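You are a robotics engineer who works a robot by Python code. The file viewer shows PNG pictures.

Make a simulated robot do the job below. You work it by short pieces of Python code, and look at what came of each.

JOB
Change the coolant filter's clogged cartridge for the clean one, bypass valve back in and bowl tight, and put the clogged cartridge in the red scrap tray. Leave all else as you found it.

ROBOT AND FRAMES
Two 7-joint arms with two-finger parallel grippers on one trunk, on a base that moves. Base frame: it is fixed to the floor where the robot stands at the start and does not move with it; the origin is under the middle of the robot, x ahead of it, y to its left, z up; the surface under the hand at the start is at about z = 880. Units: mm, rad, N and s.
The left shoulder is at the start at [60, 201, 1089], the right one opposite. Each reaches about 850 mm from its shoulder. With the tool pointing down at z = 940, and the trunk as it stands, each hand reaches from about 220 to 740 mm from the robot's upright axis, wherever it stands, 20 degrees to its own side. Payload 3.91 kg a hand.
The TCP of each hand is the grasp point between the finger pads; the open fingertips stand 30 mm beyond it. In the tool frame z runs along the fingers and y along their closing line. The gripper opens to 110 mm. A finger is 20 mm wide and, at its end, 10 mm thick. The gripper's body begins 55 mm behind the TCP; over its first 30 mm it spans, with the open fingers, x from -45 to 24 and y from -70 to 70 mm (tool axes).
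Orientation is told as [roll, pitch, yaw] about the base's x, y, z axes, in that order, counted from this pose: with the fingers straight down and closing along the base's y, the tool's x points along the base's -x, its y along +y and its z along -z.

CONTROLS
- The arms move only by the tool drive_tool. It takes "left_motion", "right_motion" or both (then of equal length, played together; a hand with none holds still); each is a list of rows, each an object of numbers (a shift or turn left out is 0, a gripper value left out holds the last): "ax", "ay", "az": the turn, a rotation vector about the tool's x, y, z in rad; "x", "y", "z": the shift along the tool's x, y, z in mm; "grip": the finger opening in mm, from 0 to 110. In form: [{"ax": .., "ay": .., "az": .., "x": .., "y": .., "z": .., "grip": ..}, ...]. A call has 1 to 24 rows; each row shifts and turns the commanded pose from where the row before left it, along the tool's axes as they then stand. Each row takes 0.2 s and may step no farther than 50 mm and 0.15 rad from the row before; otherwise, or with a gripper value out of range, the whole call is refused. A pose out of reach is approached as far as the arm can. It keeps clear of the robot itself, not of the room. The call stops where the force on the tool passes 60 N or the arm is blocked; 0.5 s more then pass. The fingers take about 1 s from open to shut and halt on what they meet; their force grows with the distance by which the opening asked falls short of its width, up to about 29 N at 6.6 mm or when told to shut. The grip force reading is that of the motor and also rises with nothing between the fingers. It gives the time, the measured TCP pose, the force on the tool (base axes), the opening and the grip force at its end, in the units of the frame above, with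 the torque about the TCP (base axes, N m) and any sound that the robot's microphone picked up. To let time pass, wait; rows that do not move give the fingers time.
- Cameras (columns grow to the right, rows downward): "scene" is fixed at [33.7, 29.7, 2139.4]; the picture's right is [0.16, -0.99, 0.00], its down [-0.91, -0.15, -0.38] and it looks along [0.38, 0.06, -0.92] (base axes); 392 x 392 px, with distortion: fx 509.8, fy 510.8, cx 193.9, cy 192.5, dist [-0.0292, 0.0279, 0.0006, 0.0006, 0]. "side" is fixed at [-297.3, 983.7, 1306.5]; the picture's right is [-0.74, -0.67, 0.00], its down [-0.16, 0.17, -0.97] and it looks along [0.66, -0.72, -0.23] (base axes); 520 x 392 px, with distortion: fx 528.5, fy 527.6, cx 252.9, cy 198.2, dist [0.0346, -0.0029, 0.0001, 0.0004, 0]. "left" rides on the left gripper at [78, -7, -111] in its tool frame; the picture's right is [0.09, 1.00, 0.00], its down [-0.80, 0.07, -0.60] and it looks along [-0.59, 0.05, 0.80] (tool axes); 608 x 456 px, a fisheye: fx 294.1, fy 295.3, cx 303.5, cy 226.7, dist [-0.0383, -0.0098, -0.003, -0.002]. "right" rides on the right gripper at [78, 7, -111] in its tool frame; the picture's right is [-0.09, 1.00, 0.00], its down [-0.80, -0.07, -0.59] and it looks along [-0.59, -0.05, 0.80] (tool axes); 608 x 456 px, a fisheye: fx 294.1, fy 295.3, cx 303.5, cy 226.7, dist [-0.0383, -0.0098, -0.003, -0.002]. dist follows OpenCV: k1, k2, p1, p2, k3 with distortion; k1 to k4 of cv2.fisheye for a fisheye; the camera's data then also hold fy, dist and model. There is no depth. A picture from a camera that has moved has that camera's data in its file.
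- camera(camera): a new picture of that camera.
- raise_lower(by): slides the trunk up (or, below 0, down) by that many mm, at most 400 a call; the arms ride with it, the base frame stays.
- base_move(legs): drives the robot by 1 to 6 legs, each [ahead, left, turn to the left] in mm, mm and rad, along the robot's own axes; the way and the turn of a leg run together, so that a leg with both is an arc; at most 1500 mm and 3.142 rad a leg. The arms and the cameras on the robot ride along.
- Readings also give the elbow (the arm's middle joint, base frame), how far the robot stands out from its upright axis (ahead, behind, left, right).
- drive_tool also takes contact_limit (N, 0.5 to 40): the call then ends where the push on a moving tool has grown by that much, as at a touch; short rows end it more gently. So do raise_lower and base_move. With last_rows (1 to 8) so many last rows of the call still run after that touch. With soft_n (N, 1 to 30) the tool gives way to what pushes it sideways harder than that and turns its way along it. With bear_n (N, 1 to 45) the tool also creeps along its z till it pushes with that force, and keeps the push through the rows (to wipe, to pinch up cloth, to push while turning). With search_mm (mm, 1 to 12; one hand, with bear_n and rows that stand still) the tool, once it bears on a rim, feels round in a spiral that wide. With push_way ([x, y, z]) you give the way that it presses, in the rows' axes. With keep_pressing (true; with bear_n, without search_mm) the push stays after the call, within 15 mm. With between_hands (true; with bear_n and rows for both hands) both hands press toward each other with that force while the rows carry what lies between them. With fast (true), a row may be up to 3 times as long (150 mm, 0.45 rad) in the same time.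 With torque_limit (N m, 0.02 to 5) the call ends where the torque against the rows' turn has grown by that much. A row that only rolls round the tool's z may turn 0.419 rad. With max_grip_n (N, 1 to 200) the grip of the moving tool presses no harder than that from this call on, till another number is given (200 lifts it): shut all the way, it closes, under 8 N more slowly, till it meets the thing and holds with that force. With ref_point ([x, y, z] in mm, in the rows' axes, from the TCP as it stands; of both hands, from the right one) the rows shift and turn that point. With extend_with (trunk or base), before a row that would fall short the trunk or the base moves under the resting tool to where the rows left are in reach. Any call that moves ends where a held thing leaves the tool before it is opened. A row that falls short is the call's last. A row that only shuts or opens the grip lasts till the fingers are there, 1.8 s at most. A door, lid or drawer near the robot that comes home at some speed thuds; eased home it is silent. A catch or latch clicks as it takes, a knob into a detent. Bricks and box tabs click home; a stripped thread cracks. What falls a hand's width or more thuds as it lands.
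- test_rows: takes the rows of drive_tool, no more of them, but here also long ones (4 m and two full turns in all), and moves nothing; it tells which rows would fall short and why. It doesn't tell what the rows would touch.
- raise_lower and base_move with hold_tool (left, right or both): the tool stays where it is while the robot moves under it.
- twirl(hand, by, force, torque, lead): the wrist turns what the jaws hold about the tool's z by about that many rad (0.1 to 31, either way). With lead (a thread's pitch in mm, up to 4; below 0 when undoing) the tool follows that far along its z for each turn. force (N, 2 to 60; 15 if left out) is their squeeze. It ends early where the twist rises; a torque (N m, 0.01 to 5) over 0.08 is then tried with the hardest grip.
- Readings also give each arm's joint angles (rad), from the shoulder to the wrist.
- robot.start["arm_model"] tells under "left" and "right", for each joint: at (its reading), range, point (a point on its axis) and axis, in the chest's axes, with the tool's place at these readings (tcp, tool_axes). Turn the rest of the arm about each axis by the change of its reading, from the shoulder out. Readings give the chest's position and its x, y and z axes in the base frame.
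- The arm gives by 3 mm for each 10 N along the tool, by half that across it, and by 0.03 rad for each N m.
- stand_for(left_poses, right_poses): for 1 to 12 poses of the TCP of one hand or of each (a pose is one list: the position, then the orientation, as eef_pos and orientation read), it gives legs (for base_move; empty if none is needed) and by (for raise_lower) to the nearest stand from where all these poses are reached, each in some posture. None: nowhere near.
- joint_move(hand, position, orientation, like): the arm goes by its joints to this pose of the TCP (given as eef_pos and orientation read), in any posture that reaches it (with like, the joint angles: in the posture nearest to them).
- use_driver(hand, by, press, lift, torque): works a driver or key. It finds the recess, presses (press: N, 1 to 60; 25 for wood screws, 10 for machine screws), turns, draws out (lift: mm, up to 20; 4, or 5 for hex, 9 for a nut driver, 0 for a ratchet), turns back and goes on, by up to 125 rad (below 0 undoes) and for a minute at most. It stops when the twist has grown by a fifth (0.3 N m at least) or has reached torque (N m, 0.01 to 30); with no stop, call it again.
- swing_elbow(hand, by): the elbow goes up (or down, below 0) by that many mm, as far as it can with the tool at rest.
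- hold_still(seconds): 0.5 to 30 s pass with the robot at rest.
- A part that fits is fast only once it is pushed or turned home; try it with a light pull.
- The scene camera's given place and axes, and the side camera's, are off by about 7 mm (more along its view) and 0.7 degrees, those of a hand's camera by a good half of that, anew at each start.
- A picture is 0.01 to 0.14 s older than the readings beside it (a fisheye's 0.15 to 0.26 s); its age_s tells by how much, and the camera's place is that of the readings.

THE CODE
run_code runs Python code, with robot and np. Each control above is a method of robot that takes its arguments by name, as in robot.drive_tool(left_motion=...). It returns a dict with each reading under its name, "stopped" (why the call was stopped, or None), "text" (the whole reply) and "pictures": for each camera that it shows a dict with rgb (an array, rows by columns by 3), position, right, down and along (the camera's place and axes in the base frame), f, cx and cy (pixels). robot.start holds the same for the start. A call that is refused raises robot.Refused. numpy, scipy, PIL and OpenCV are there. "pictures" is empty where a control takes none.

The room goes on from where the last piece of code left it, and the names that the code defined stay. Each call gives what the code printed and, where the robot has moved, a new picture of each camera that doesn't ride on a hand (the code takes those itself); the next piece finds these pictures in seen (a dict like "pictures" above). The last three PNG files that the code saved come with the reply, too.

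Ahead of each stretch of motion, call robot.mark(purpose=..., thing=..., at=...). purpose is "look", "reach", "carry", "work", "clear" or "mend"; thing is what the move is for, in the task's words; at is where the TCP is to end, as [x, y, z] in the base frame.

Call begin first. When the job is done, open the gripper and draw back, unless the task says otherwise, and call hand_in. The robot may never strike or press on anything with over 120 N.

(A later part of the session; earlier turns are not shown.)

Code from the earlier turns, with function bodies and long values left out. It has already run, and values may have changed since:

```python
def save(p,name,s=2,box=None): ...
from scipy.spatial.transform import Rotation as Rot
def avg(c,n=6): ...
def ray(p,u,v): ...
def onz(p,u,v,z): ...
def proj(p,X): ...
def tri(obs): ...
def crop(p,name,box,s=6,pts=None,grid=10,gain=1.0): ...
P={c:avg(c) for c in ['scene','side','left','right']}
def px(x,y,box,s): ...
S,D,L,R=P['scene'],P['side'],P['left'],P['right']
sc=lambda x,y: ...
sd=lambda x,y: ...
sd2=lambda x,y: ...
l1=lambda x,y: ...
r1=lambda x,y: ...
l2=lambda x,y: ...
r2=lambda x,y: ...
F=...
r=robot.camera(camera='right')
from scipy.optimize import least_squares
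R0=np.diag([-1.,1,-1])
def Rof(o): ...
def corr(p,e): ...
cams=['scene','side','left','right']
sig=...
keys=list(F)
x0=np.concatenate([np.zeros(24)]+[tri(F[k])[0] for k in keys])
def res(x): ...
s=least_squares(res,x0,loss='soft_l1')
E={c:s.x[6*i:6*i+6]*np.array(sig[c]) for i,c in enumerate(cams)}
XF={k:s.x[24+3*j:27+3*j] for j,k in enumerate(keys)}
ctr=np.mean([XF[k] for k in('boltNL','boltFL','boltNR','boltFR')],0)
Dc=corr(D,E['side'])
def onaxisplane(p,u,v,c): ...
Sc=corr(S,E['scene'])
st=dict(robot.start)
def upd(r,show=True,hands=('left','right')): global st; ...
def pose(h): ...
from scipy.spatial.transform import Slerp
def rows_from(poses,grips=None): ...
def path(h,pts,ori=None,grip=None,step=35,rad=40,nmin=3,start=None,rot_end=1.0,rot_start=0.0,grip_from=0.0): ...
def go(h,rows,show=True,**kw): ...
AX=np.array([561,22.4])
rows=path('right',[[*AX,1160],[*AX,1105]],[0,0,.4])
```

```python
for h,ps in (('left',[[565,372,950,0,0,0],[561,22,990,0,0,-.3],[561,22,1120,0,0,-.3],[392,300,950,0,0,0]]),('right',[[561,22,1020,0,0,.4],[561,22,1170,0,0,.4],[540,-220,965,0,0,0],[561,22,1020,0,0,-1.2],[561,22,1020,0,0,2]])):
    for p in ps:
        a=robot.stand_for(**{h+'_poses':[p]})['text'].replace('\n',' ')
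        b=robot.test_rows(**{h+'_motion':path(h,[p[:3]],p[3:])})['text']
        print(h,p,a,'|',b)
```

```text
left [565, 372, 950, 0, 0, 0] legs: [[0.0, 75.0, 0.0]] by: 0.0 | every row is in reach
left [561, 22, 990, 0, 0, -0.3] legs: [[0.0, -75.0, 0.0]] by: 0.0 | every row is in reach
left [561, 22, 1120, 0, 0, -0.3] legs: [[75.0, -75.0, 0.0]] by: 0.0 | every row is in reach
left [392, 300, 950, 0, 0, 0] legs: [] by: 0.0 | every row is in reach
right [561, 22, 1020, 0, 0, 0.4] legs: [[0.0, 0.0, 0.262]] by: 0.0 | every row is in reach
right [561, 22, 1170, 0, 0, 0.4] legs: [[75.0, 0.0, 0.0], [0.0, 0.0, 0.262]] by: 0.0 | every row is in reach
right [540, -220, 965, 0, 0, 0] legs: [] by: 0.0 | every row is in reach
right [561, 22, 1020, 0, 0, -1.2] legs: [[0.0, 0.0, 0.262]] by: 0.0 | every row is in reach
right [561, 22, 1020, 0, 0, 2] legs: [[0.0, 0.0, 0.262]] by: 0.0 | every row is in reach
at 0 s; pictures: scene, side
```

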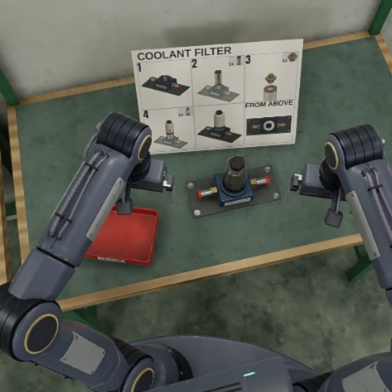

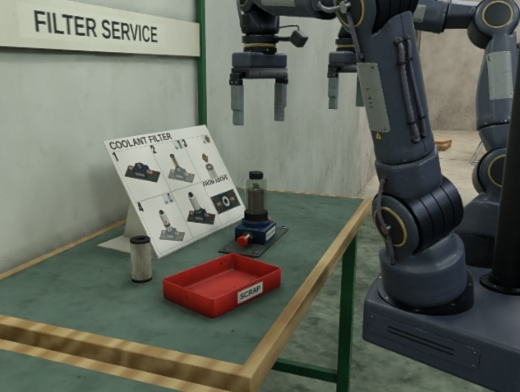

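```python
robot.mark(purpose='reach',thing='bowl',at=[561,22.4,1025])
r=go('right',path('right',[[*AX,1170],[*AX,1105]],[0,0,.375],grip=80,rad=60))
print(r['text'])
R1=avg('right');R1['cam']='right'; R1['pose']=pose('right')
print({k:v for k,v in R1.items() if k!='rgb'})
save(R1,'r.png')
```

```text
right [559.7, 25.7, 1106.3] [-0.005, -0.004, 0.375] F [-0.8, -0.4, -1.2] T [0.02, -0.03, 0.01] open 79.7 0.1 q [-0.476, 0.93, 0.122, 0.873, -0.398, 1.536, 0.234]
t 2.8 stopped: None {"right joints allow a turn about the tool's z of": [2.967, -3.491]}
clock: 2.8
left_eef_pos: [392.9, 211.2, 1236.5]
left_orientation: [0.0, 0.004, -0.001]
left_wrist_force: [0.1, -0.9, 0.7]
left_torque: [0.02, 0.0, 0.02]
left_opening: 109.9
left_grasp_force: 0.1
left_joint angles: [-0.307, 0.112, 0.026, 1.459, -0.335, 1.682, 0.314]
left_elbow: [97.5, 307.0, 1408.8]
right_eef_pos: [559.7, 25.7, 1106.3]
right_orientation: [-0.005, -0.004, 0.375]
right_wrist_force: [-0.8, -0.4, -1.2]
right_torque: [0.02, -0.03, 0.01]
right_opening: 79.7
right_grasp_force: 0.1
right_joint angles: [-0.476, 0.93, 0.122, 0.873, -0.398, 1.536, 0.234]
right_elbow: [297.9, -152.7, 1320.8]
right joints allow a turn about the tool's z of: [2.967, -3.491]
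trunk travel left (down, up): [-533.0, 57.0]
robot x, y, heading: [2.7, -2.5, -0.004]
stands out: [611.0, 287.0, 379.0, 295.0]
chest position: [2.2, 0.1, 1088.4]
chest axes: [[1.0, 0.0, -0.0019], [0.0, 1.0, -0.0007], [0.0019, 0.0007, 1.0]]
{'position': array([ 484. ,    3.2, 1217.7]), 'right': array([-0.282 ,  0.9594, -0.0042]), 'down': array([0.7688, 0.2286, 0.5973]), 'along': array([ 0.574 ,  0.1652, -0.802 ]), 'f': 294.1, 'cx': 303.5, 'cy': 226.7, 'fy': 295.3, 'dist': array([-0.0383, -0.0098, -0.003 , -0.002 ]), 'model': 'fisheye', 'age_s': 0.212, 'cam': 'right', 'pose': (array([ 559.7,   25.7, 1106.3]), array([[-0.9305, -0.3662,  0.0056],
       [-0.3663,  0.9305, -0.0032],
       [-0.004 , -0.005 , -1.    ]]))}
at 3 s; pictures: scene, side, r.png
```

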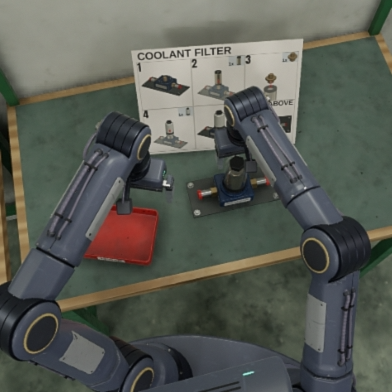

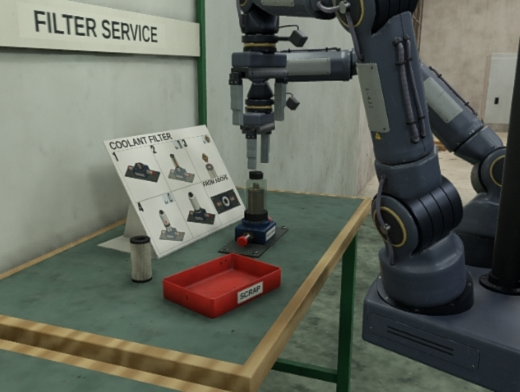

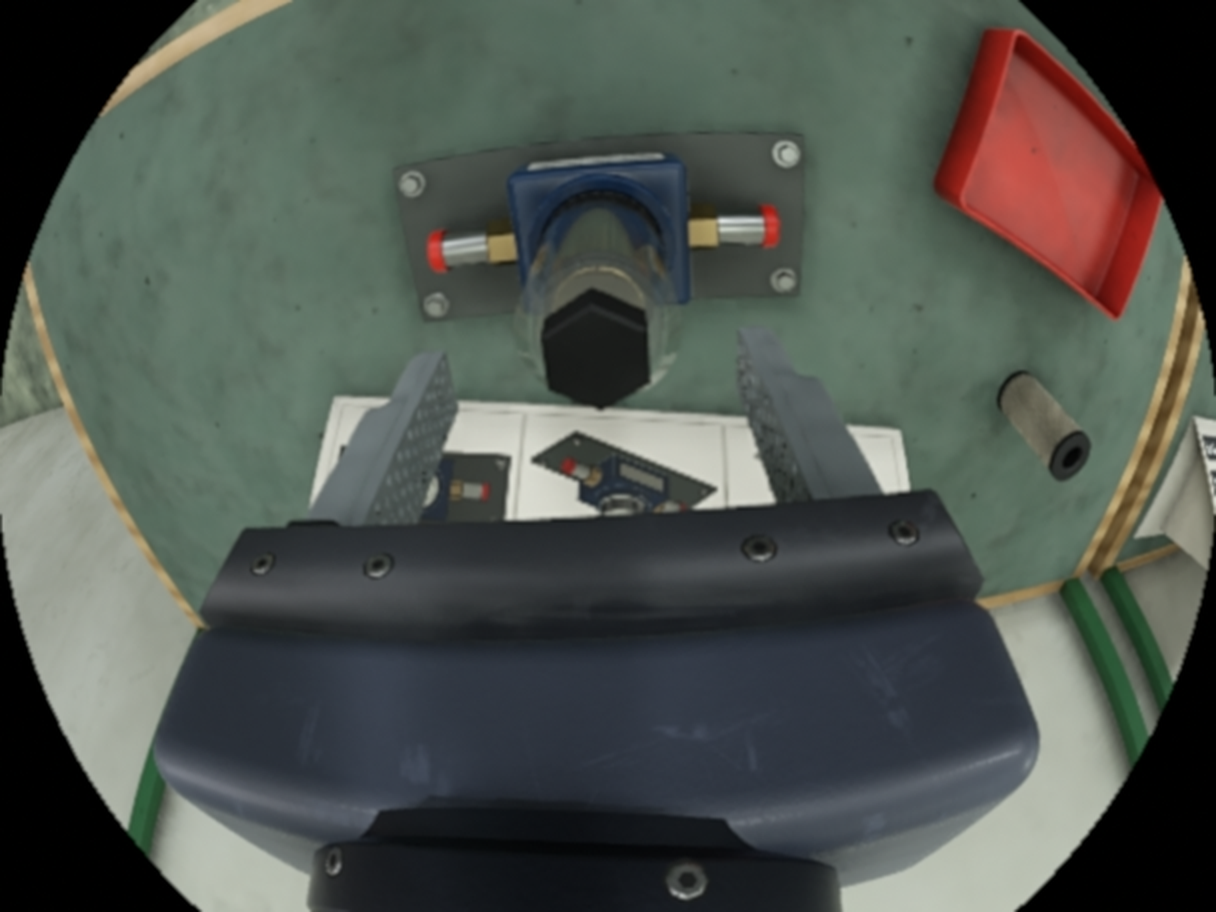

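```python
print(robot.camera(camera='right').keys(), robot.test_rows(right_motion=[{'z':1}]).keys())
D1=avg('side');D1['cam']='side'; S1=avg('scene');S1['cam']='scene'; L1=avg('left');L1['cam']='left'
crop(R1,'a.png',(190,55,410,225),6,gain=1.7)
crop(R1,'b.png',(195,135,405,250),7,gain=2.2)
crop(D1,'c.png',(225,105,290,200),11,gain=1.5)
```

```text
dict_keys(['stopped', 'text', 'taken', 'pictures']) dict_keys(['stopped', 'text', 'every row is in reach', 'pictures'])
at 3 s; pictures: scene, side, a.png, b.png, c.png
```

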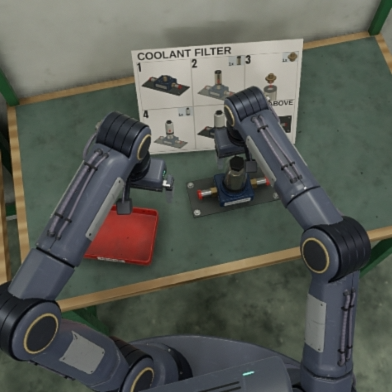

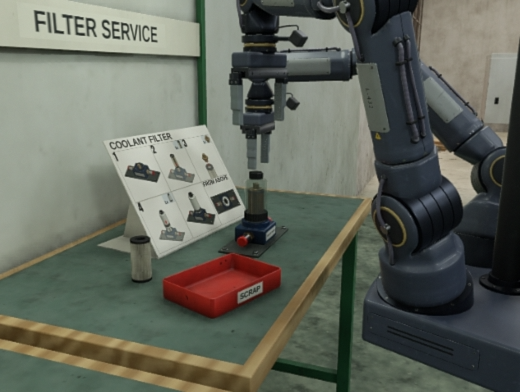

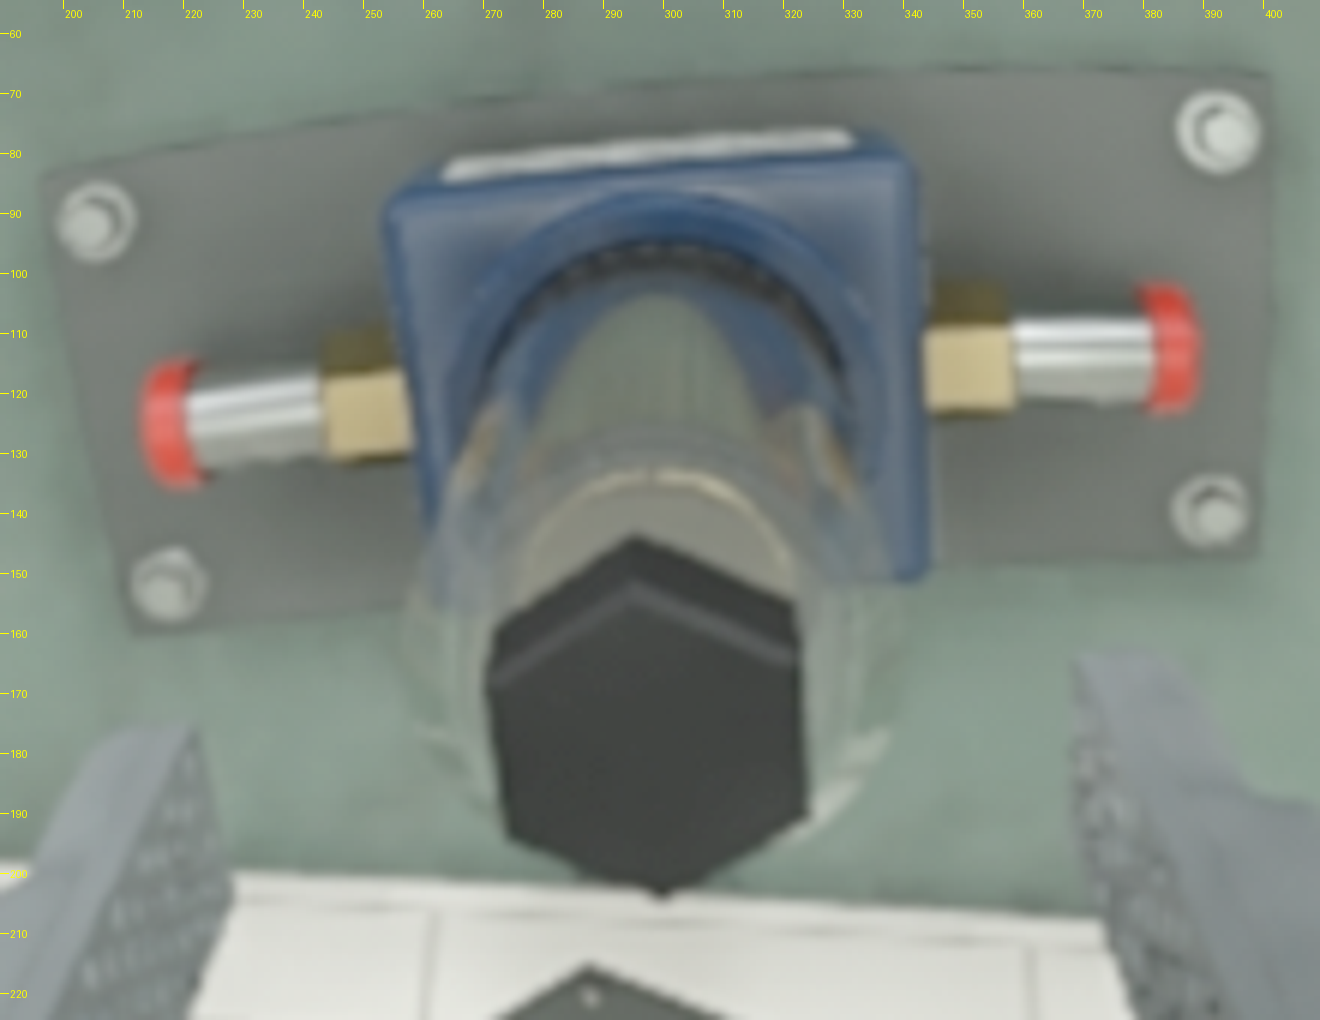

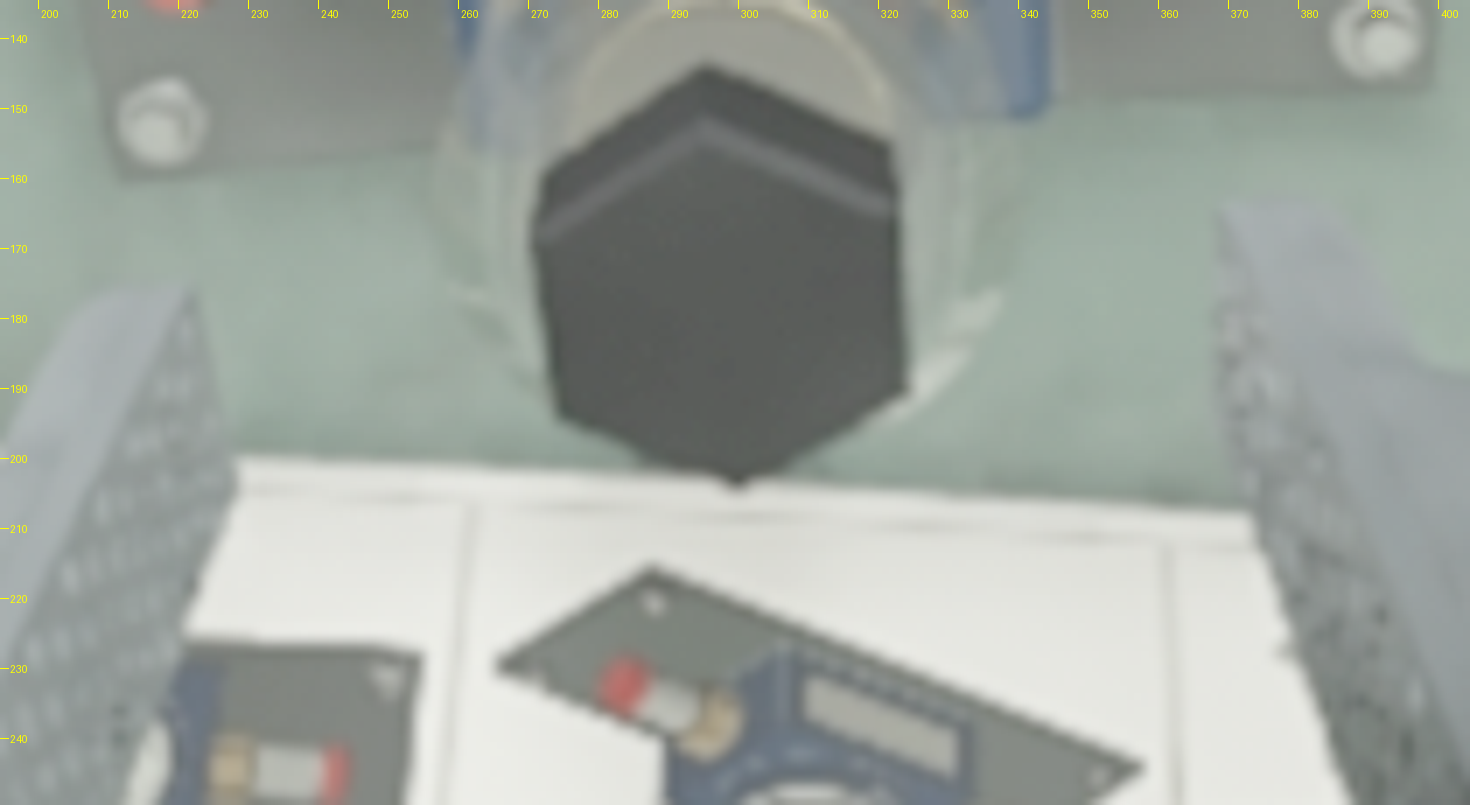

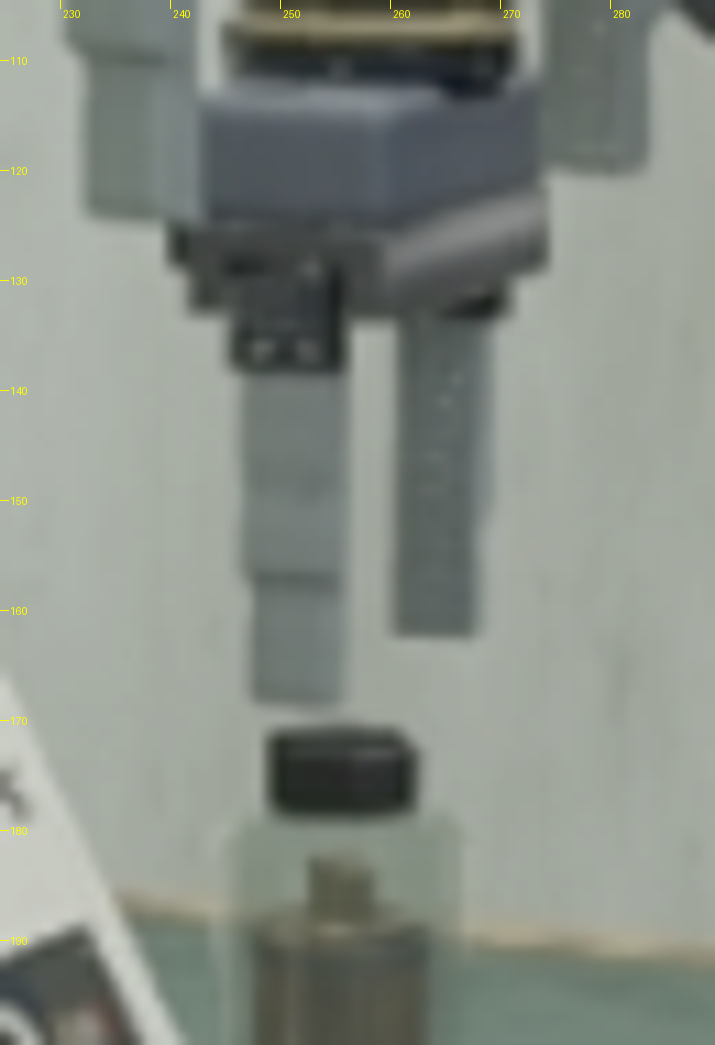

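```python
print(L1['position'],L['position'])
def fk(h,q,r=None):
    r=r or st
    m=robot.start['arm_model'][h]; T=np.eye(4)
    for i in range(7):
        a=np.array(m['axis'][i]);a/=np.linalg.norm(a);p=np.array(m['point'][i]);Q=Rot.from_rotvec(a*(q[i]-m['at'][i])).as_matrix()
        M=np.eye(4);M[:3,:3]=Q;M[:3,3]=p-Q@p;T=T@M
    t=T[:3,:3]@m['tcp']+T[:3,3]; C=np.array(r['chest axes']).T
    return C@t+r['chest position']
print(fk('right',st['right_joint angles']),fk('right',robot.start['right_joint angles'],robot.start))
def camA(p):
    A=np.stack([p['right'],p['down'],p['along']],1); U,_,Vt=np.linalg.svd(A); return U@Vt
print(Rof(robot.start['right_orientation']).T@camA(R), Rof(st['right_orientation']).T@camA(R1),Rof(robot.start['left_orientation']).T@camA(L),sep='\n')
crop(D,'a.png',(222,60,375,135),9,gain=1.3)
crop(R1,'b.png',(440,5,600,250),5,gain=1.5)
crop(L,'c.png',(150,140,450,270),5,gain=1.7)
```

```text
[ 313.3  204.5 1349.6] [ 314.3  203.6 1348.3]
[ 558.2419   24.0873 1106.0232] [ 419.2804 -145.5608 1247.1709]
[[-0.0866 -0.8005 -0.593 ]
 [ 0.9962 -0.0696 -0.0516]
 [-0.     -0.5952  0.8035]]
[[-0.089  -0.8014 -0.5914]
 [ 0.996  -0.0718 -0.0525]
 [-0.0004 -0.5937  0.8047]]
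[[ 0.0888 -0.799  -0.5948]
 [ 0.996   0.0717  0.0524]
 [ 0.0008 -0.5971  0.8022]]
at 3 s; pictures: a.png, b.png, c.png
```

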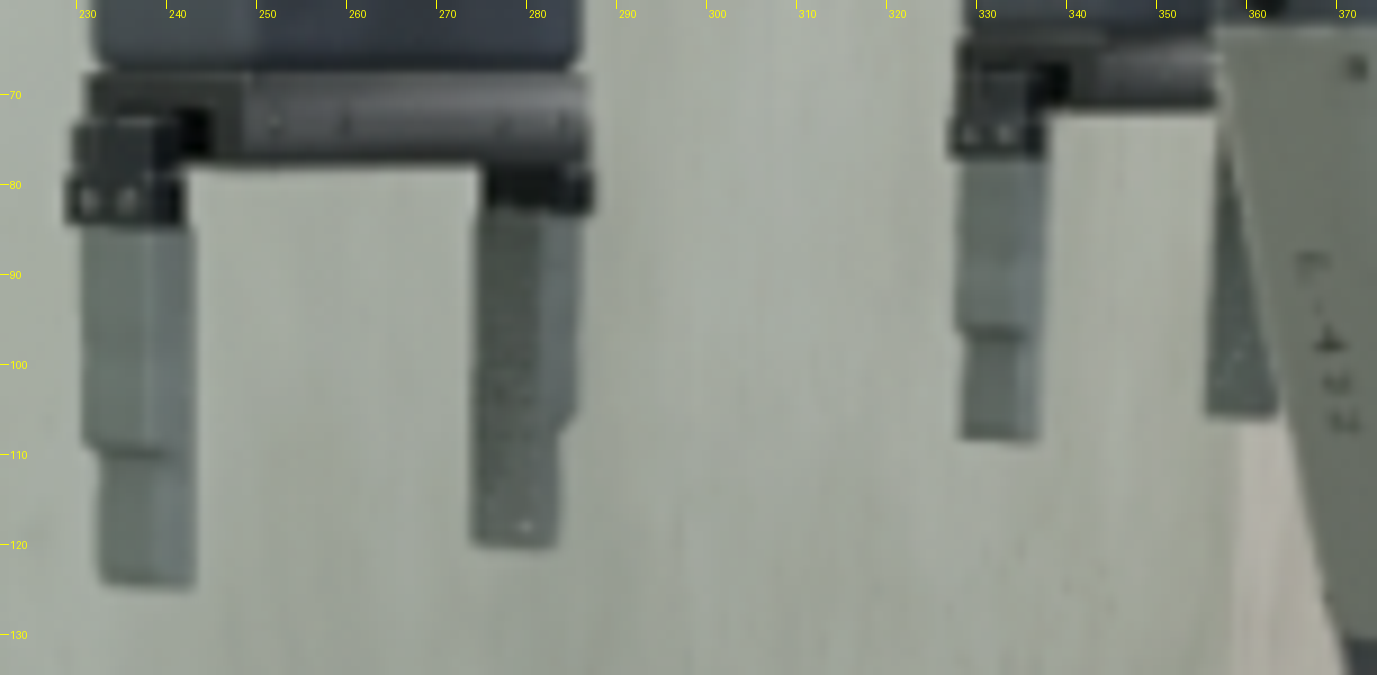

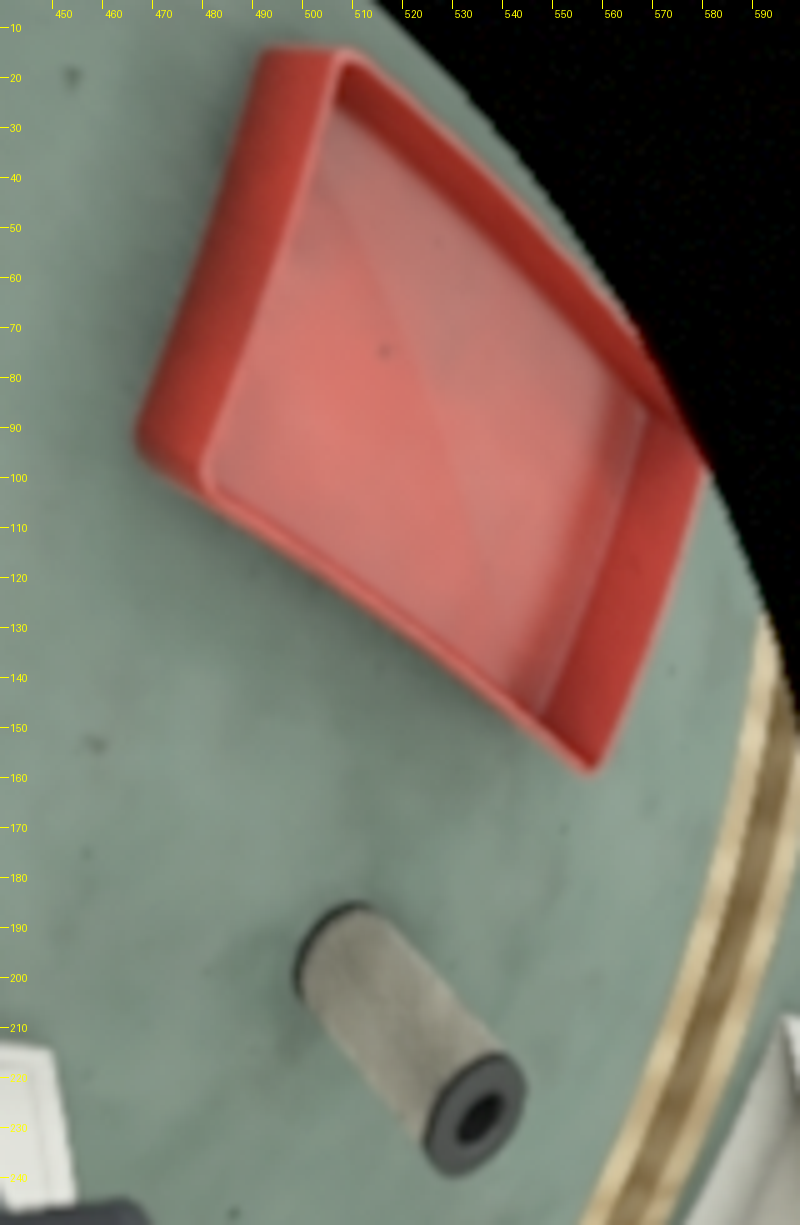

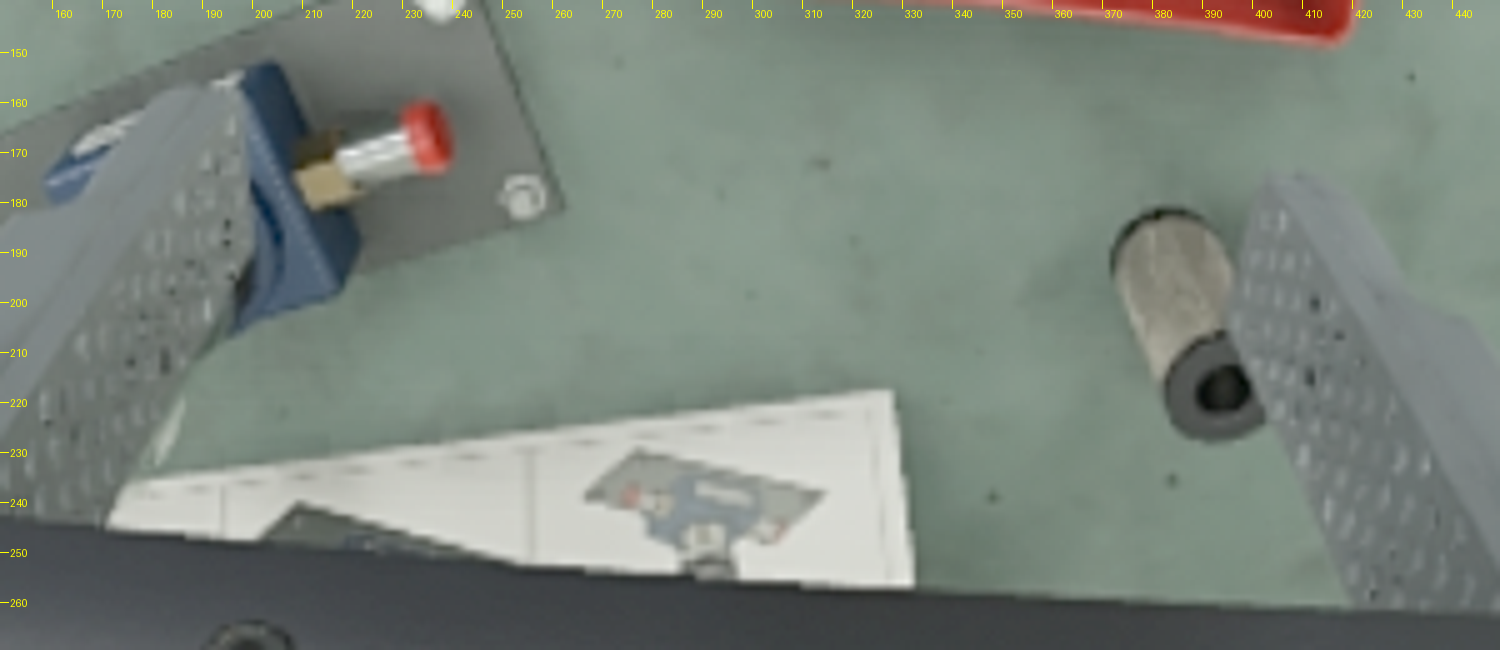

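```python
def mount(h):
    sg=1 if h=='right' else -1; a=np.radians(5.02)*sg; b=np.arcsin(.595)
    A=Rot.from_rotvec([0,0,a]).as_matrix()@np.array([[0,-np.cos(b),-np.sin(b)],[1,0,0],[0,-np.sin(b),np.cos(b)]])
    return np.array([78,6.85*sg,-111.]),A
L['pose']=(np.array(robot.start['left_eef_pos']),Rof(robot.start['left_orientation'])); R['pose']=(np.array(robot.start['right_eef_pos']),Rof(robot.start['right_orientation']))
def toolprior(p):
    t,A=mount(p['cam']); B=camA(p)@A.T
    Bm=Rot.from_matrix([B,p['pose'][1]]).mean().as_matrix()
    return (np.array(p['position'])-B@t+p['pose'][0])/2,Bm
def fproj(p,o,A,X):
    c=(np.atleast_2d(X)-o)@A; k=p['dist']
    if p['model']=='fisheye':
        r=np.hypot(c[:,0],c[:,1])+1e-12; th=np.arctan2(r,c[:,2]); t2=th*th; d=th*(1+t2*(k[0]+t2*(k[1]+t2*(k[2]+t2*k[3]))))/r; x,y=c[:,0]*d,c[:,1]*d
    else:
        a,b=c[:,0]/c[:,2],c[:,1]/c[:,2]; r2=a*a+b*b; g=1+k[0]*r2+k[1]*r2*r2
        x=a*g+2*k[2]*a*b+k[3]*(r2+2*a*a); y=b*g+k[2]*(r2+2*b*b)+2*k[3]*a*b
    return np.stack([p['f']*x+p['cx'],p['fy']*y+p['cy']],1)
shots=[L,R,R1]
ra=lambda x,y:(R1,*px(x,y,(190,55),6)); rb=lambda x,y:(R1,*px(x,y,(440,5),5)); d1=lambda x,y:(D,*px(x,y,(225,105),11)); d0=lambda x,y:(D,*px(x,y,(222,60),9)); lc=lambda x,y:(L,*px(x,y,(150,140),5))
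for k,o in dict(boltNL=ra(1219,131),boltFL=ra(1210,511),boltNR=ra(97,221),boltFR=ra(169,584),plNL=ra(1272,72),plFL=ra(1258,557),plNR=ra(39,175),plFR=ra(130,635),cartTop=rb(476,1115),spot=rb(95,745),spot2=rb(234,1213),trayspot=rb(385,351),cardBL=rb(52,1048)).items(): F[k].append(o)
hv=[(635,584),(801,660),(811,818),(662,901),(506,836),(485,683)]
kc=np.mean([onz(R1,*ra(*v)[1:],1056.5) for v in hv],0); F['knob'].append((R1,*proj(R1,kc+[0,0,1])[0]))
print([ (onz(R1,*ra(*v)[1:],1056.5)-kc).round(1) for v in hv],kc)
# tool-fixed points: (shot, point in tool, observation)
TP=[(R1,[10,-39.85,30],ra(195,727)),(R1,[-10,-39.85,30],ra(237,897)),(R1,[10,39.85,30],ra(1072,655)),(R1,[-10,39.85,30],ra(1070,828)),
(R,[10,54.8,30],r1(603,460)),(R,[-10,54.8,30],r1(581,690)),
(R1,[0,49.85,30],d1(292,704)),(R1,[0,-39.85,30],d1(431,637)),
(R,[10,54.8,30],d0(1041,441)),(R,[-10,-54.8,30],d0(1205,415)),
(L,[10,55,30],d0(197,588)),(L,[-10,-55,30],d0(470,546)),
(L,[10,-55,30],lc(237,87)),(L,[-10,-55,30],lc(254,232)),(L,[10,55,30],lc(1265,174)),(L,[-10,55,30],lc(1229,313))]
def BA(verbose=True):
    global E,XF,TT
    keys=list(F); pri=[toolprior(p) for p in shots]; ns=len(shots); idx={id(p):i for i,p in enumerate(shots)}
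    x0=np.concatenate([np.zeros(24+6*ns)]+[XF[k] if k in XF else tri(F[k])[0] for k in keys]); o=24+6*ns
    def unpack(x):
        E={c:x[6*i:6*i+6]*np.array(sig[c]) for i,c in enumerate(cams)}
        T=[(pri[i][0]+.5*x[24+6*i:27+6*i],pri[i][1]@Rot.from_rotvec(.0012*x[27+6*i:30+6*i]).as_matrix()) for i in range(ns)]
        C={}
        for c,p in (('scene',S),('side',D)):
            A=camA(p);C[id(p)]=(p['position']+A@E[c][:3],A@Rot.from_rotvec(E[c][3:]).as_matrix())
        for i,p in enumerate(shots):
            t,A=mount(p['cam']);e=E[p['cam']];C[id(p)]=(T[i][0]+T[i][1]@(t+A@e[:3]),T[i][1]@A@Rot.from_rotvec(e[3:]).as_matrix())
        return E,T,C,{k:x[o+3*j:o+3+3*j] for j,k in enumerate(keys)}
    def res(x,pr=False):
        E,T,C,X=unpack(x); out=list(x[:o])
        for k in keys:
            rr=[(fproj(p,*C[id(p)],X[k])[0]-[u,v]) for p,u,v in F[k]]
            if pr: print(k,X[k].round(1),np.round(rr,1).tolist())
            out+=list(np.ravel(rr)/(1.0 if k in('trayFR','trayFL','trayNL','trayNR','redL') else .4))
        for sh,q,(p,u,v) in TP:
            t=T[idx[id(sh)]]; rr=fproj(p,*C[id(p)],t[0]+t[1]@q)[0]-[u,v]; out+=list(rr/(.3 if p['cam']=='side' else .7))
            if pr: print(p['cam'],q,rr.round(1))
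        zs=np.array([X[k][2] for k in('plNL','plFL','plNR','plFR')]); out+=list((zs-zs.mean())/.3)
        out+=[(X[k][2]-zs.mean()+3.5)/1 for k in ('spot','spot2')]
        b=np.array([X[k] for k in('boltNL','boltFL','boltNR','boltFR')]); out+=list((b[:,2]-b[:,2].mean())/.3)
        out+=list((b.mean(0)-X['knob'])[:2]/.5)
        return np.array(out)
    s=least_squares(res,x0,loss='soft_l1'); E,TT,C,XF=unpack(s.x)
    for p in [S,D]+shots: p['C']=C[id(p)]
    cov=np.linalg.inv(s.jac.T@s.jac); j=o+3*keys.index('knob')
    if verbose: res(s.x,True)
    print('cost',s.cost,'knob',XF['knob'],np.sqrt(np.diag(cov))[j:j+3])
    for c in cams: print(c,E[c])
    for t in TT: print(t[0],Rot.from_matrix(t[1]@R0).as_euler('xyz'))
BA()
```

```text
[array([-17.3,  -6.4,   0. ]), array([-14.2,  11.7,   0. ]), array([ 2.9, 18.4,  0. ]), array([17.3,  6.3,  0. ]), array([ 14.1, -11.9,   0. ]), array([ -2.8, -18.1,   0. ])] [ 565.726    22.8481 1056.5   ]
boltNL [490.3 112.6 888.1] [[-0.0, -0.0], [-0.1, 0.9], [-0.2, -0.0], [0.4, 0.3], [-0.1, -0.1]]
boltFL [564.5 141.5 888. ] [[0.2, -0.0], [0.1, 0.1], [-0.1, 0.1], [0.3, 0.1], [0.1, -0.1]]
boltNR [568.4 -87.  888.1] [[0.0, -0.0], [-0.0, 0.7], [0.2, -0.1], [0.2, 0.3], [-0.3, -0.1]]
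boltFR [642.1 -57.9 888. ] [[0.1, 0.0], [0.4, 0.0], [-0.1, -0.0]]
plNL [474.9 119.5 884.2] [[-0.1, -0.0], [0.1, -0.1], [-0.4, -0.3], [0.6, 0.0], [-0.1, 0.2]]
plFL [571.1 157.  884.4] [[-0.4, -0.0], [-0.1, 0.0], [0.1, 0.5], [-0.3, -0.7], [-0.1, -0.1]]
plNR [ 561.9 -102.1  884.3] [[-0.0, 0.0], [0.2, 0.2], [0.1, -0.0], [0.3, 0.5], [-0.2, -0.2]]
plFR [658.1 -64.9 884.3] [[0.2, 0.2], [-0.2, -0.5], [0.1, 0.4]]
redL [532.7 112.2 908.3] [[-0.2, -0.1], [-0.3, -0.4], [0.1, -0.1], [-0.3, -0.1]]
knob [ 566.4   27.3 1059.2] [[-0.0, -0.1], [0.1, -0.0], [0.0, -0.0]]
cartTop [569.9 376.4 968. ] [[0.6, 0.5], [0.1, 0.3], [-0.2, 0.1], [0.1, 0.1]]
trayFR [468.5 213.  920.3] [[-1.1, -0.5], [-0.0, 0.1], [-0.3, -1.1]]
trayFL [462.9 406.7 919.6] [[-1.2, -0.5], [-0.3, -0.3], [-0.1, -0.6]]
trayNL [328.6 401.5 921.7] [[0.0, -0.1], [-0.0, 0.1]]
trayNR [332.9 209.6 922.3] [[-0.0, 0.1], [0.0, -0.1]]
trayspot [396.  280.  884.1] [[0.0, 0.0], [0.0, 0.1], [-0.0, -0.1]]
spot [546.9 245.7 880.5] [[-0.1, -0.1], [-0.1, 0.1], [0.3, 0.0]]
spot2 [674.3 406.5 881.1] [[0.2, 0.1], [-0.2, 0.1], [-0.1, -0.2]]
cardBL [637.  283.1 884.8] [[-0.2, -0.7], [0.1, -0.2], [-0.3, -0.3], [-0.1, 0.1]]
right [10, -39.85, 30] [ 0.4 -1.6]
right [-10, -39.85, 30] [0.8 0.5]
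right [10, 39.85, 30] [-0.  -1.1]
right [-10, 39.85, 30] [-0.7  2. ]
right [10, 54.8, 30] [-0.4 -0.3]
right [-10, 54.8, 30] [-0.   2.5]
side [0, 49.85, 30] [0.1 0. ]
side [0, -39.85, 30] [ 0.2 -0.2]
side [10, 54.8, 30] [ 0.1 -0.1]
side [-10, -54.8, 30] [-0.6  0. ]
side [10, 55, 30] [ 0.1 -0. ]
side [-10, -55, 30] [-0.2 -0.1]
left [10, -55, 30] [ 0.5 -0.8]
left [-10, -55, 30] [0.1 2.9]
left [10, 55, 30] [ 0.2 -2.2]
left [-10, 55, 30] [-1.3  1. ]
cost 49.47383253865427 knob [ 566.3831   27.3034 1059.1608] [0.7579 0.8104 1.0137]
scene [-2.3613 -0.0367 -3.9423 -0.002  -0.0101  0.0109]
side [-0.3255 -3.8176 -1.8775 -0.0061  0.0003 -0.0035]
left [ 1.521   3.1584  6.7159 -0.0075  0.0033  0.0001]
right [ 3.2847  2.5121  0.0046 -0.0007  0.0064 -0.0031]
[ 392.4165  210.6904 1236.5755] [-0.0001  0.0025 -0.0004]
[ 421.8044 -143.9401 1246.3707] [-0.0001  0.0025 -0.0007]
[ 559.5931   24.7075 1106.643 ] [-0.0057 -0.0027  0.3747]
at 3 s; pictures: none, as the robot has not moved
```

```python
TP=[(sh,[q[0]*.9,q[1],q[2]] if o[0]['cam']!='side' else q,o) for sh,q,o in TP]
BA(False)
AX=XF['knob'][:2].copy()
robot.mark(purpose='reach',thing='bowl',at=[*map(float,AX),1025])
r=go('right',path('right',[[*AX,1085],[*AX,1025]],[0,0,.36],start=TT[2],step=22,rad=15))
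R2=avg('right');R2['cam']='right'; R2['pose']=pose('right'); D2=avg('side')
print(toolprior(R2)[0])
def camof(p):
    if p['cam'] in('scene','side'): return (S if p['cam']=='scene' else D)['C']
    T=toolprior(p); t,A=mount(p['cam']);e=E[p['cam']]
    return T[0]+T[1]@(t+A@e[:3]),T[1]@A@Rot.from_rotvec(e[3:]).as_matrix()
def circ(c,r,z,n=48): a=np.linspace(0,2*np.pi,n,endpoint=False); return np.stack([c[0]+r*np.cos(a),c[1]+r*np.sin(a),z+0*a],1)
a=.355+np.arange(6)*np.pi/3; H=np.stack([AX[0]+18.4*np.cos(a),AX[1]+18.4*np.sin(a),1058+0*a],1)
crop(R2,'a.png',(170,60,440,290),4.5,pts=fproj(R2,*camof(R2),np.vstack([circ(AX,27,1034),H])),gain=1.6)
crop(D2,'b.png',(225,140,290,235),11,gain=1.5)
```

```text
cost 38.604842397763846 knob [ 566.5168   27.3661 1059.2307] [0.7414 0.8376 1.0217]
scene [-2.2587 -0.1969 -3.3439 -0.0021 -0.0102  0.0108]
side [-0.1971 -3.7801 -1.9006 -0.0061  0.0002 -0.0034]
left [ 1.3891  3.3163  7.186  -0.007   0.0036 -0.0011]
right [ 3.3168  2.796   0.4588  0.0001  0.0065 -0.0028]
[ 392.4268  210.7026 1236.5837] [ 0.0001  0.0025 -0.0007]
[ 421.8262 -143.8648 1246.3612] [-0.0003  0.0024 -0.0005]
[ 559.5605   24.6518 1106.646 ] [-0.0058 -0.0027  0.375 ]
right [566.5, 26.4, 1023.7] [0.004, -0.002, 0.358] F [0.6, 0.3, 0.1] T [0.04, -0.02, -0.02] open 79.7 0.0 q [-0.429, 0.997, 0.101, 1.002, -0.401, 1.335, 0.267]
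t 5.1 stopped: None {"right joints allow a turn about the tool's z of": [3.142, -3.491]}
[ 566.3369   26.3039 1023.8001]
at 5 s; pictures: scene, side, a.png, b.png
```

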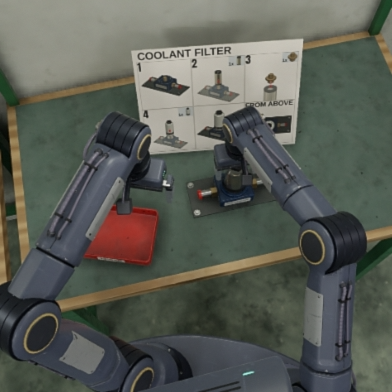

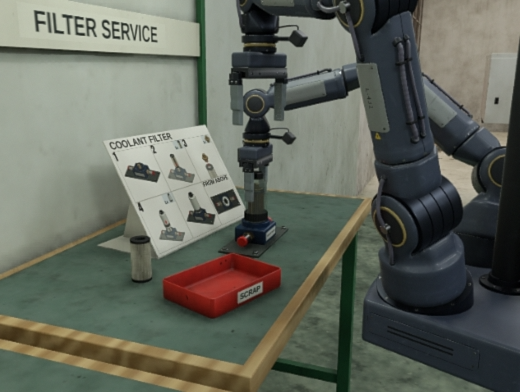

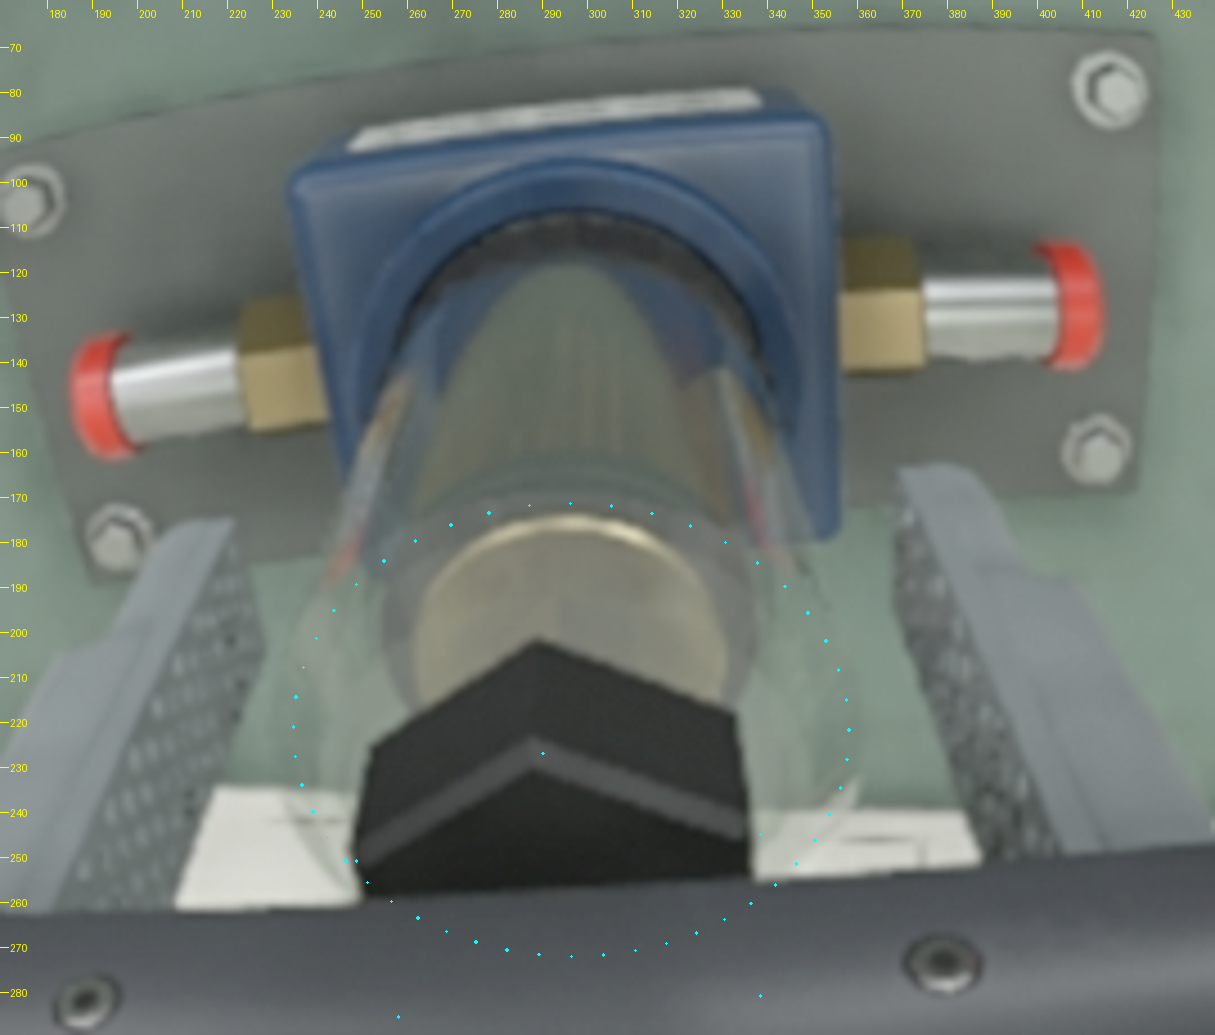

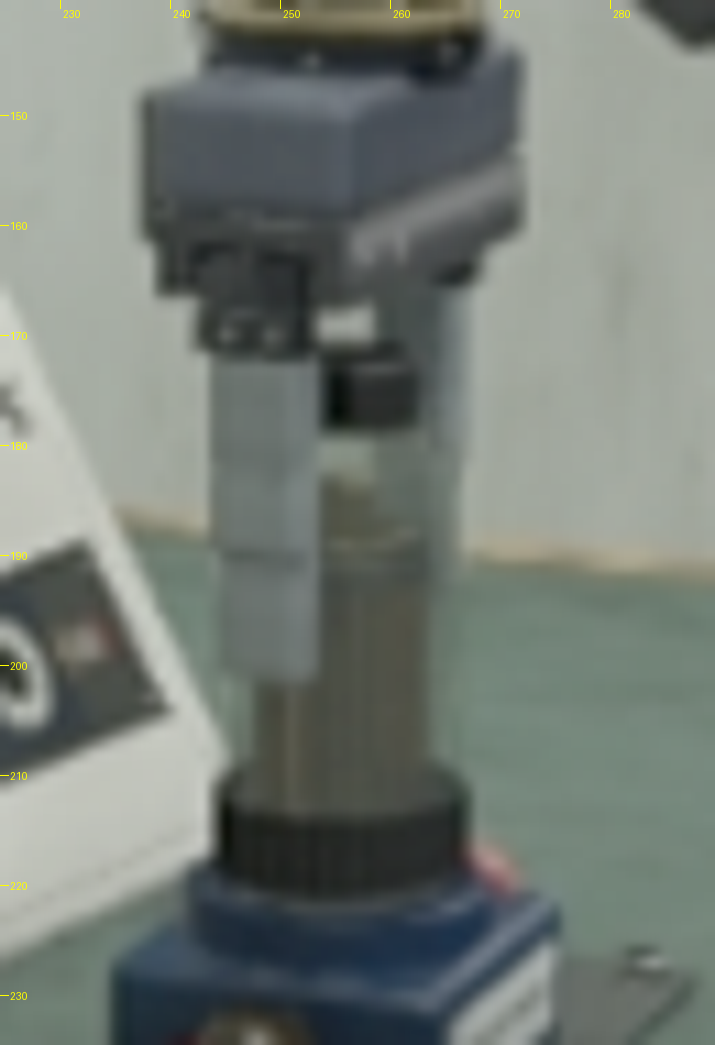

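```python
r=go('right',[dict(y=.4,ax=.003,grip=62),dict(grip=0)])
robot.mark(purpose='work',thing='bowl',at=[566.5,26.8,1025])
r=go('right',[dict(az=-.08),dict(az=-.15),dict(az=-.25),dict(az=-.3),dict(az=-.3),dict(az=-.3),dict(az=-.19)],torque_limit=2.5)
print(r['text'])
R3=avg('right',3);R3['cam']='right'; R3['pose']=pose('right')
crop(R3,'a.png',(170,60,440,290),4,gain=1.6)
```

```text
right [566.8, 26.8, 1022.7] [0.004, 0.0, 0.358] F [-0.8, 1.0, 0.7] T [-0.04, -0.05, -0.01] open 57.5 28.5 q [-0.431, 1.0, 0.103, 0.998, -0.4, 1.335, 0.267]
t 6.2 stopped: None {"right joints allow a turn about the tool's z of": [3.142, -3.491]}
right [566.3, 27.0, 1023.2] [0.005, 0.001, 1.933] F [-1.2, 1.7, -0.3] T [-0.01, 0.09, -0.05] open 57.5 28.6 q [-0.297, 1.033, 0.407, 0.997, -0.654, 1.407, -1.19]
t 8.0 stopped: None {"right joints allow a turn about the tool's z of": [4.712, -1.92]}
clock: 8.0
left_eef_pos: [393.1, 211.1, 1236.5]
left_orientation: [0.0, 0.004, -0.001]
left_wrist_force: [0.1, 0.5, 0.6]
left_torque: [0.0, 0.01, 0.04]
left_opening: 109.9
left_grasp_force: 0.1
left_joint angles: [-0.305, 0.112, 0.026, 1.463, -0.335, 1.679, 0.314]
left_elbow: [92.6, 301.4, 1409.1]
right_eef_pos: [566.3, 27.0, 1023.2]
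right_orientation: [0.005, 0.001, 1.933]
right_wrist_force: [-1.2, 1.7, -0.3]
right_torque: [-0.01, 0.09, -0.05]
right_opening: 57.5
right_grasp_force: 28.6
right_joint angles: [-0.297, 1.033, 0.407, 0.997, -0.654, 1.407, -1.19]
right_elbow: [338.4, -181.0, 1283.8]
right joints allow a turn about the tool's z of: [4.712, -1.92]
trunk travel left (down, up): [-533.0, 57.0]
robot x, y, heading: [2.7, -2.5, -0.004]
stands out: [627.0, 287.0, 379.0, 289.0]
chest position: [2.2, 1.7, 1090.8]
chest axes: [[1.0, 0.0, -0.002], [0.0, 1.0, -0.0007], [0.002, 0.0007, 1.0]]
at 8 s; pictures: scene, side, a.png
```

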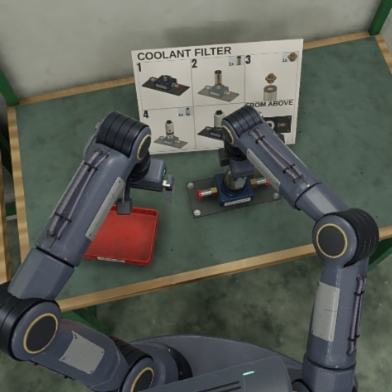

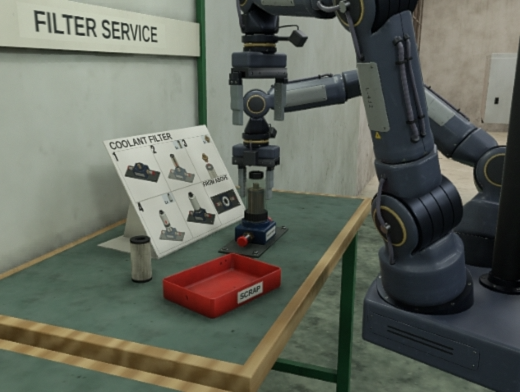

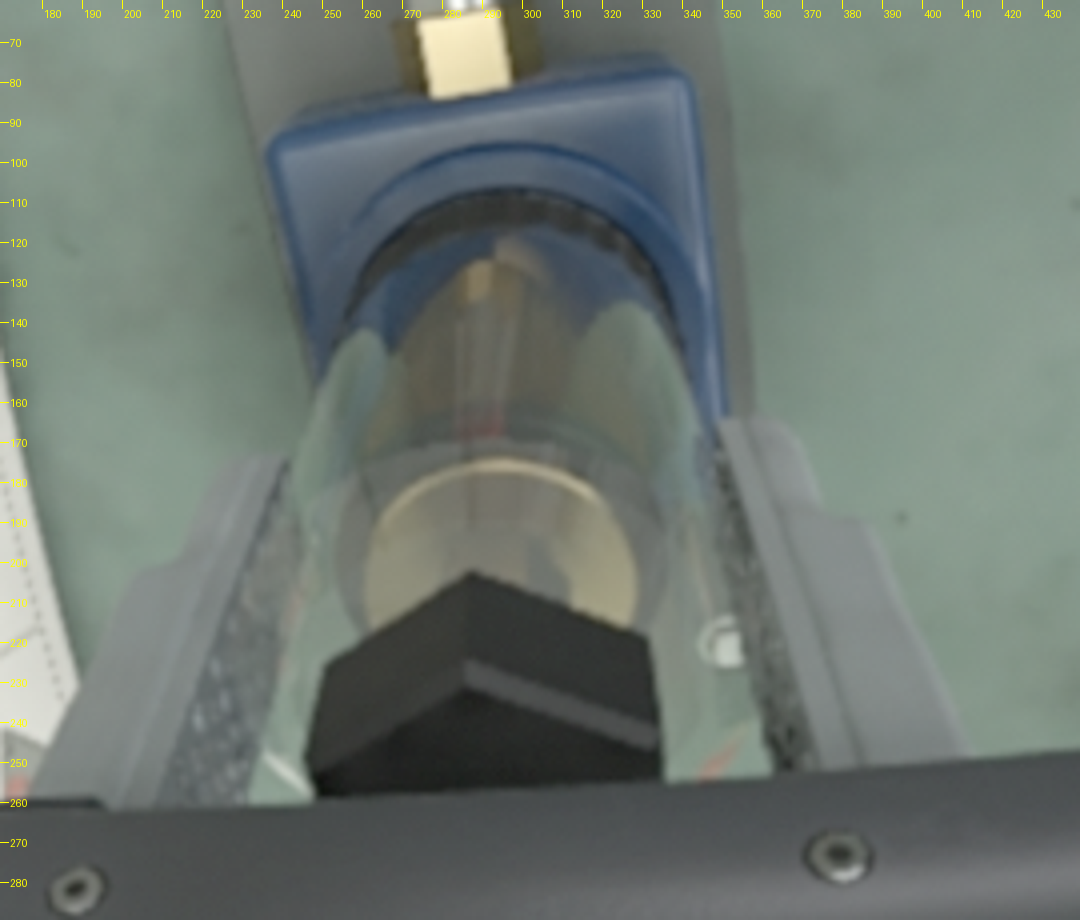

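```python
r=upd(robot.twirl(hand='right',by=-19,force=20,lead=-3),hands=('right',))
print(r['text'])
R4=avg('right',3);R4['cam']='right'; R4['pose']=pose('right');D4=avg('side')
crop(R4,'a.png',(170,60,440,290),4,gain=1.6)
crop(D4,'b.png',(225,140,290,235),11,gain=1.5)
```

```text
right [567.1, 26.7, 1034.1] [0.007, 0.014, 2.103] F [-0.2, 0.7, -0.5] T [0.0, 0.03, 0.02] open 73.0 0.0 q [-0.391, 1.004, 0.216, 0.977, -0.506, 1.393, -1.429]
t 55.7 stopped: None {'left_mean force': [0.17, 0.0, 0.02], 'right_mean force': [-0.89, 0.62, -2.08], 'fingers rolled': -19.007, 'strokes': 8}
clock: 55.7
left_eef_pos: [393.1, 211.1, 1236.3]
left_orientation: [0.0, 0.004, -0.001]
left_wrist_force: [-0.4, -0.6, 0.0]
left_mean force: [0.17, 0.0, 0.02]
left_torque: [-0.02, -0.02, 0.0]
left_opening: 109.9
left_grasp_force: 0.1
left_joint angles: [-0.305, 0.112, 0.026, 1.463, -0.335, 1.679, 0.314]
left_elbow: [92.6, 301.4, 1409.1]
right_eef_pos: [567.1, 26.7, 1034.1]
right_orientation: [0.007, 0.014, 2.103]
right_wrist_force: [-0.2, 0.7, -0.5]
right_mean force: [-0.89, 0.62, -2.08]
right_torque: [0.0, 0.03, 0.02]
right_opening: 73.0
right_grasp_force: 0.0
right_joint angles: [-0.391, 1.004, 0.216, 0.977, -0.506, 1.393, -1.429]
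right_elbow: [322.0, -160.2, 1297.2]
trunk travel left (down, up): [-534.0, 56.0]
robot x, y, heading: [2.7, -2.5, -0.004]
stands out: [627.0, 287.0, 379.0, 292.0]
chest position: [2.2, 1.6, 1090.7]
chest axes: [[1.0, -0.0001, -0.002], [0.0001, 1.0, -0.0007], [0.002, 0.0007, 1.0]]
fingers rolled: -19.007
strokes: 8
at 56 s; pictures: scene, side, a.png, b.png
```

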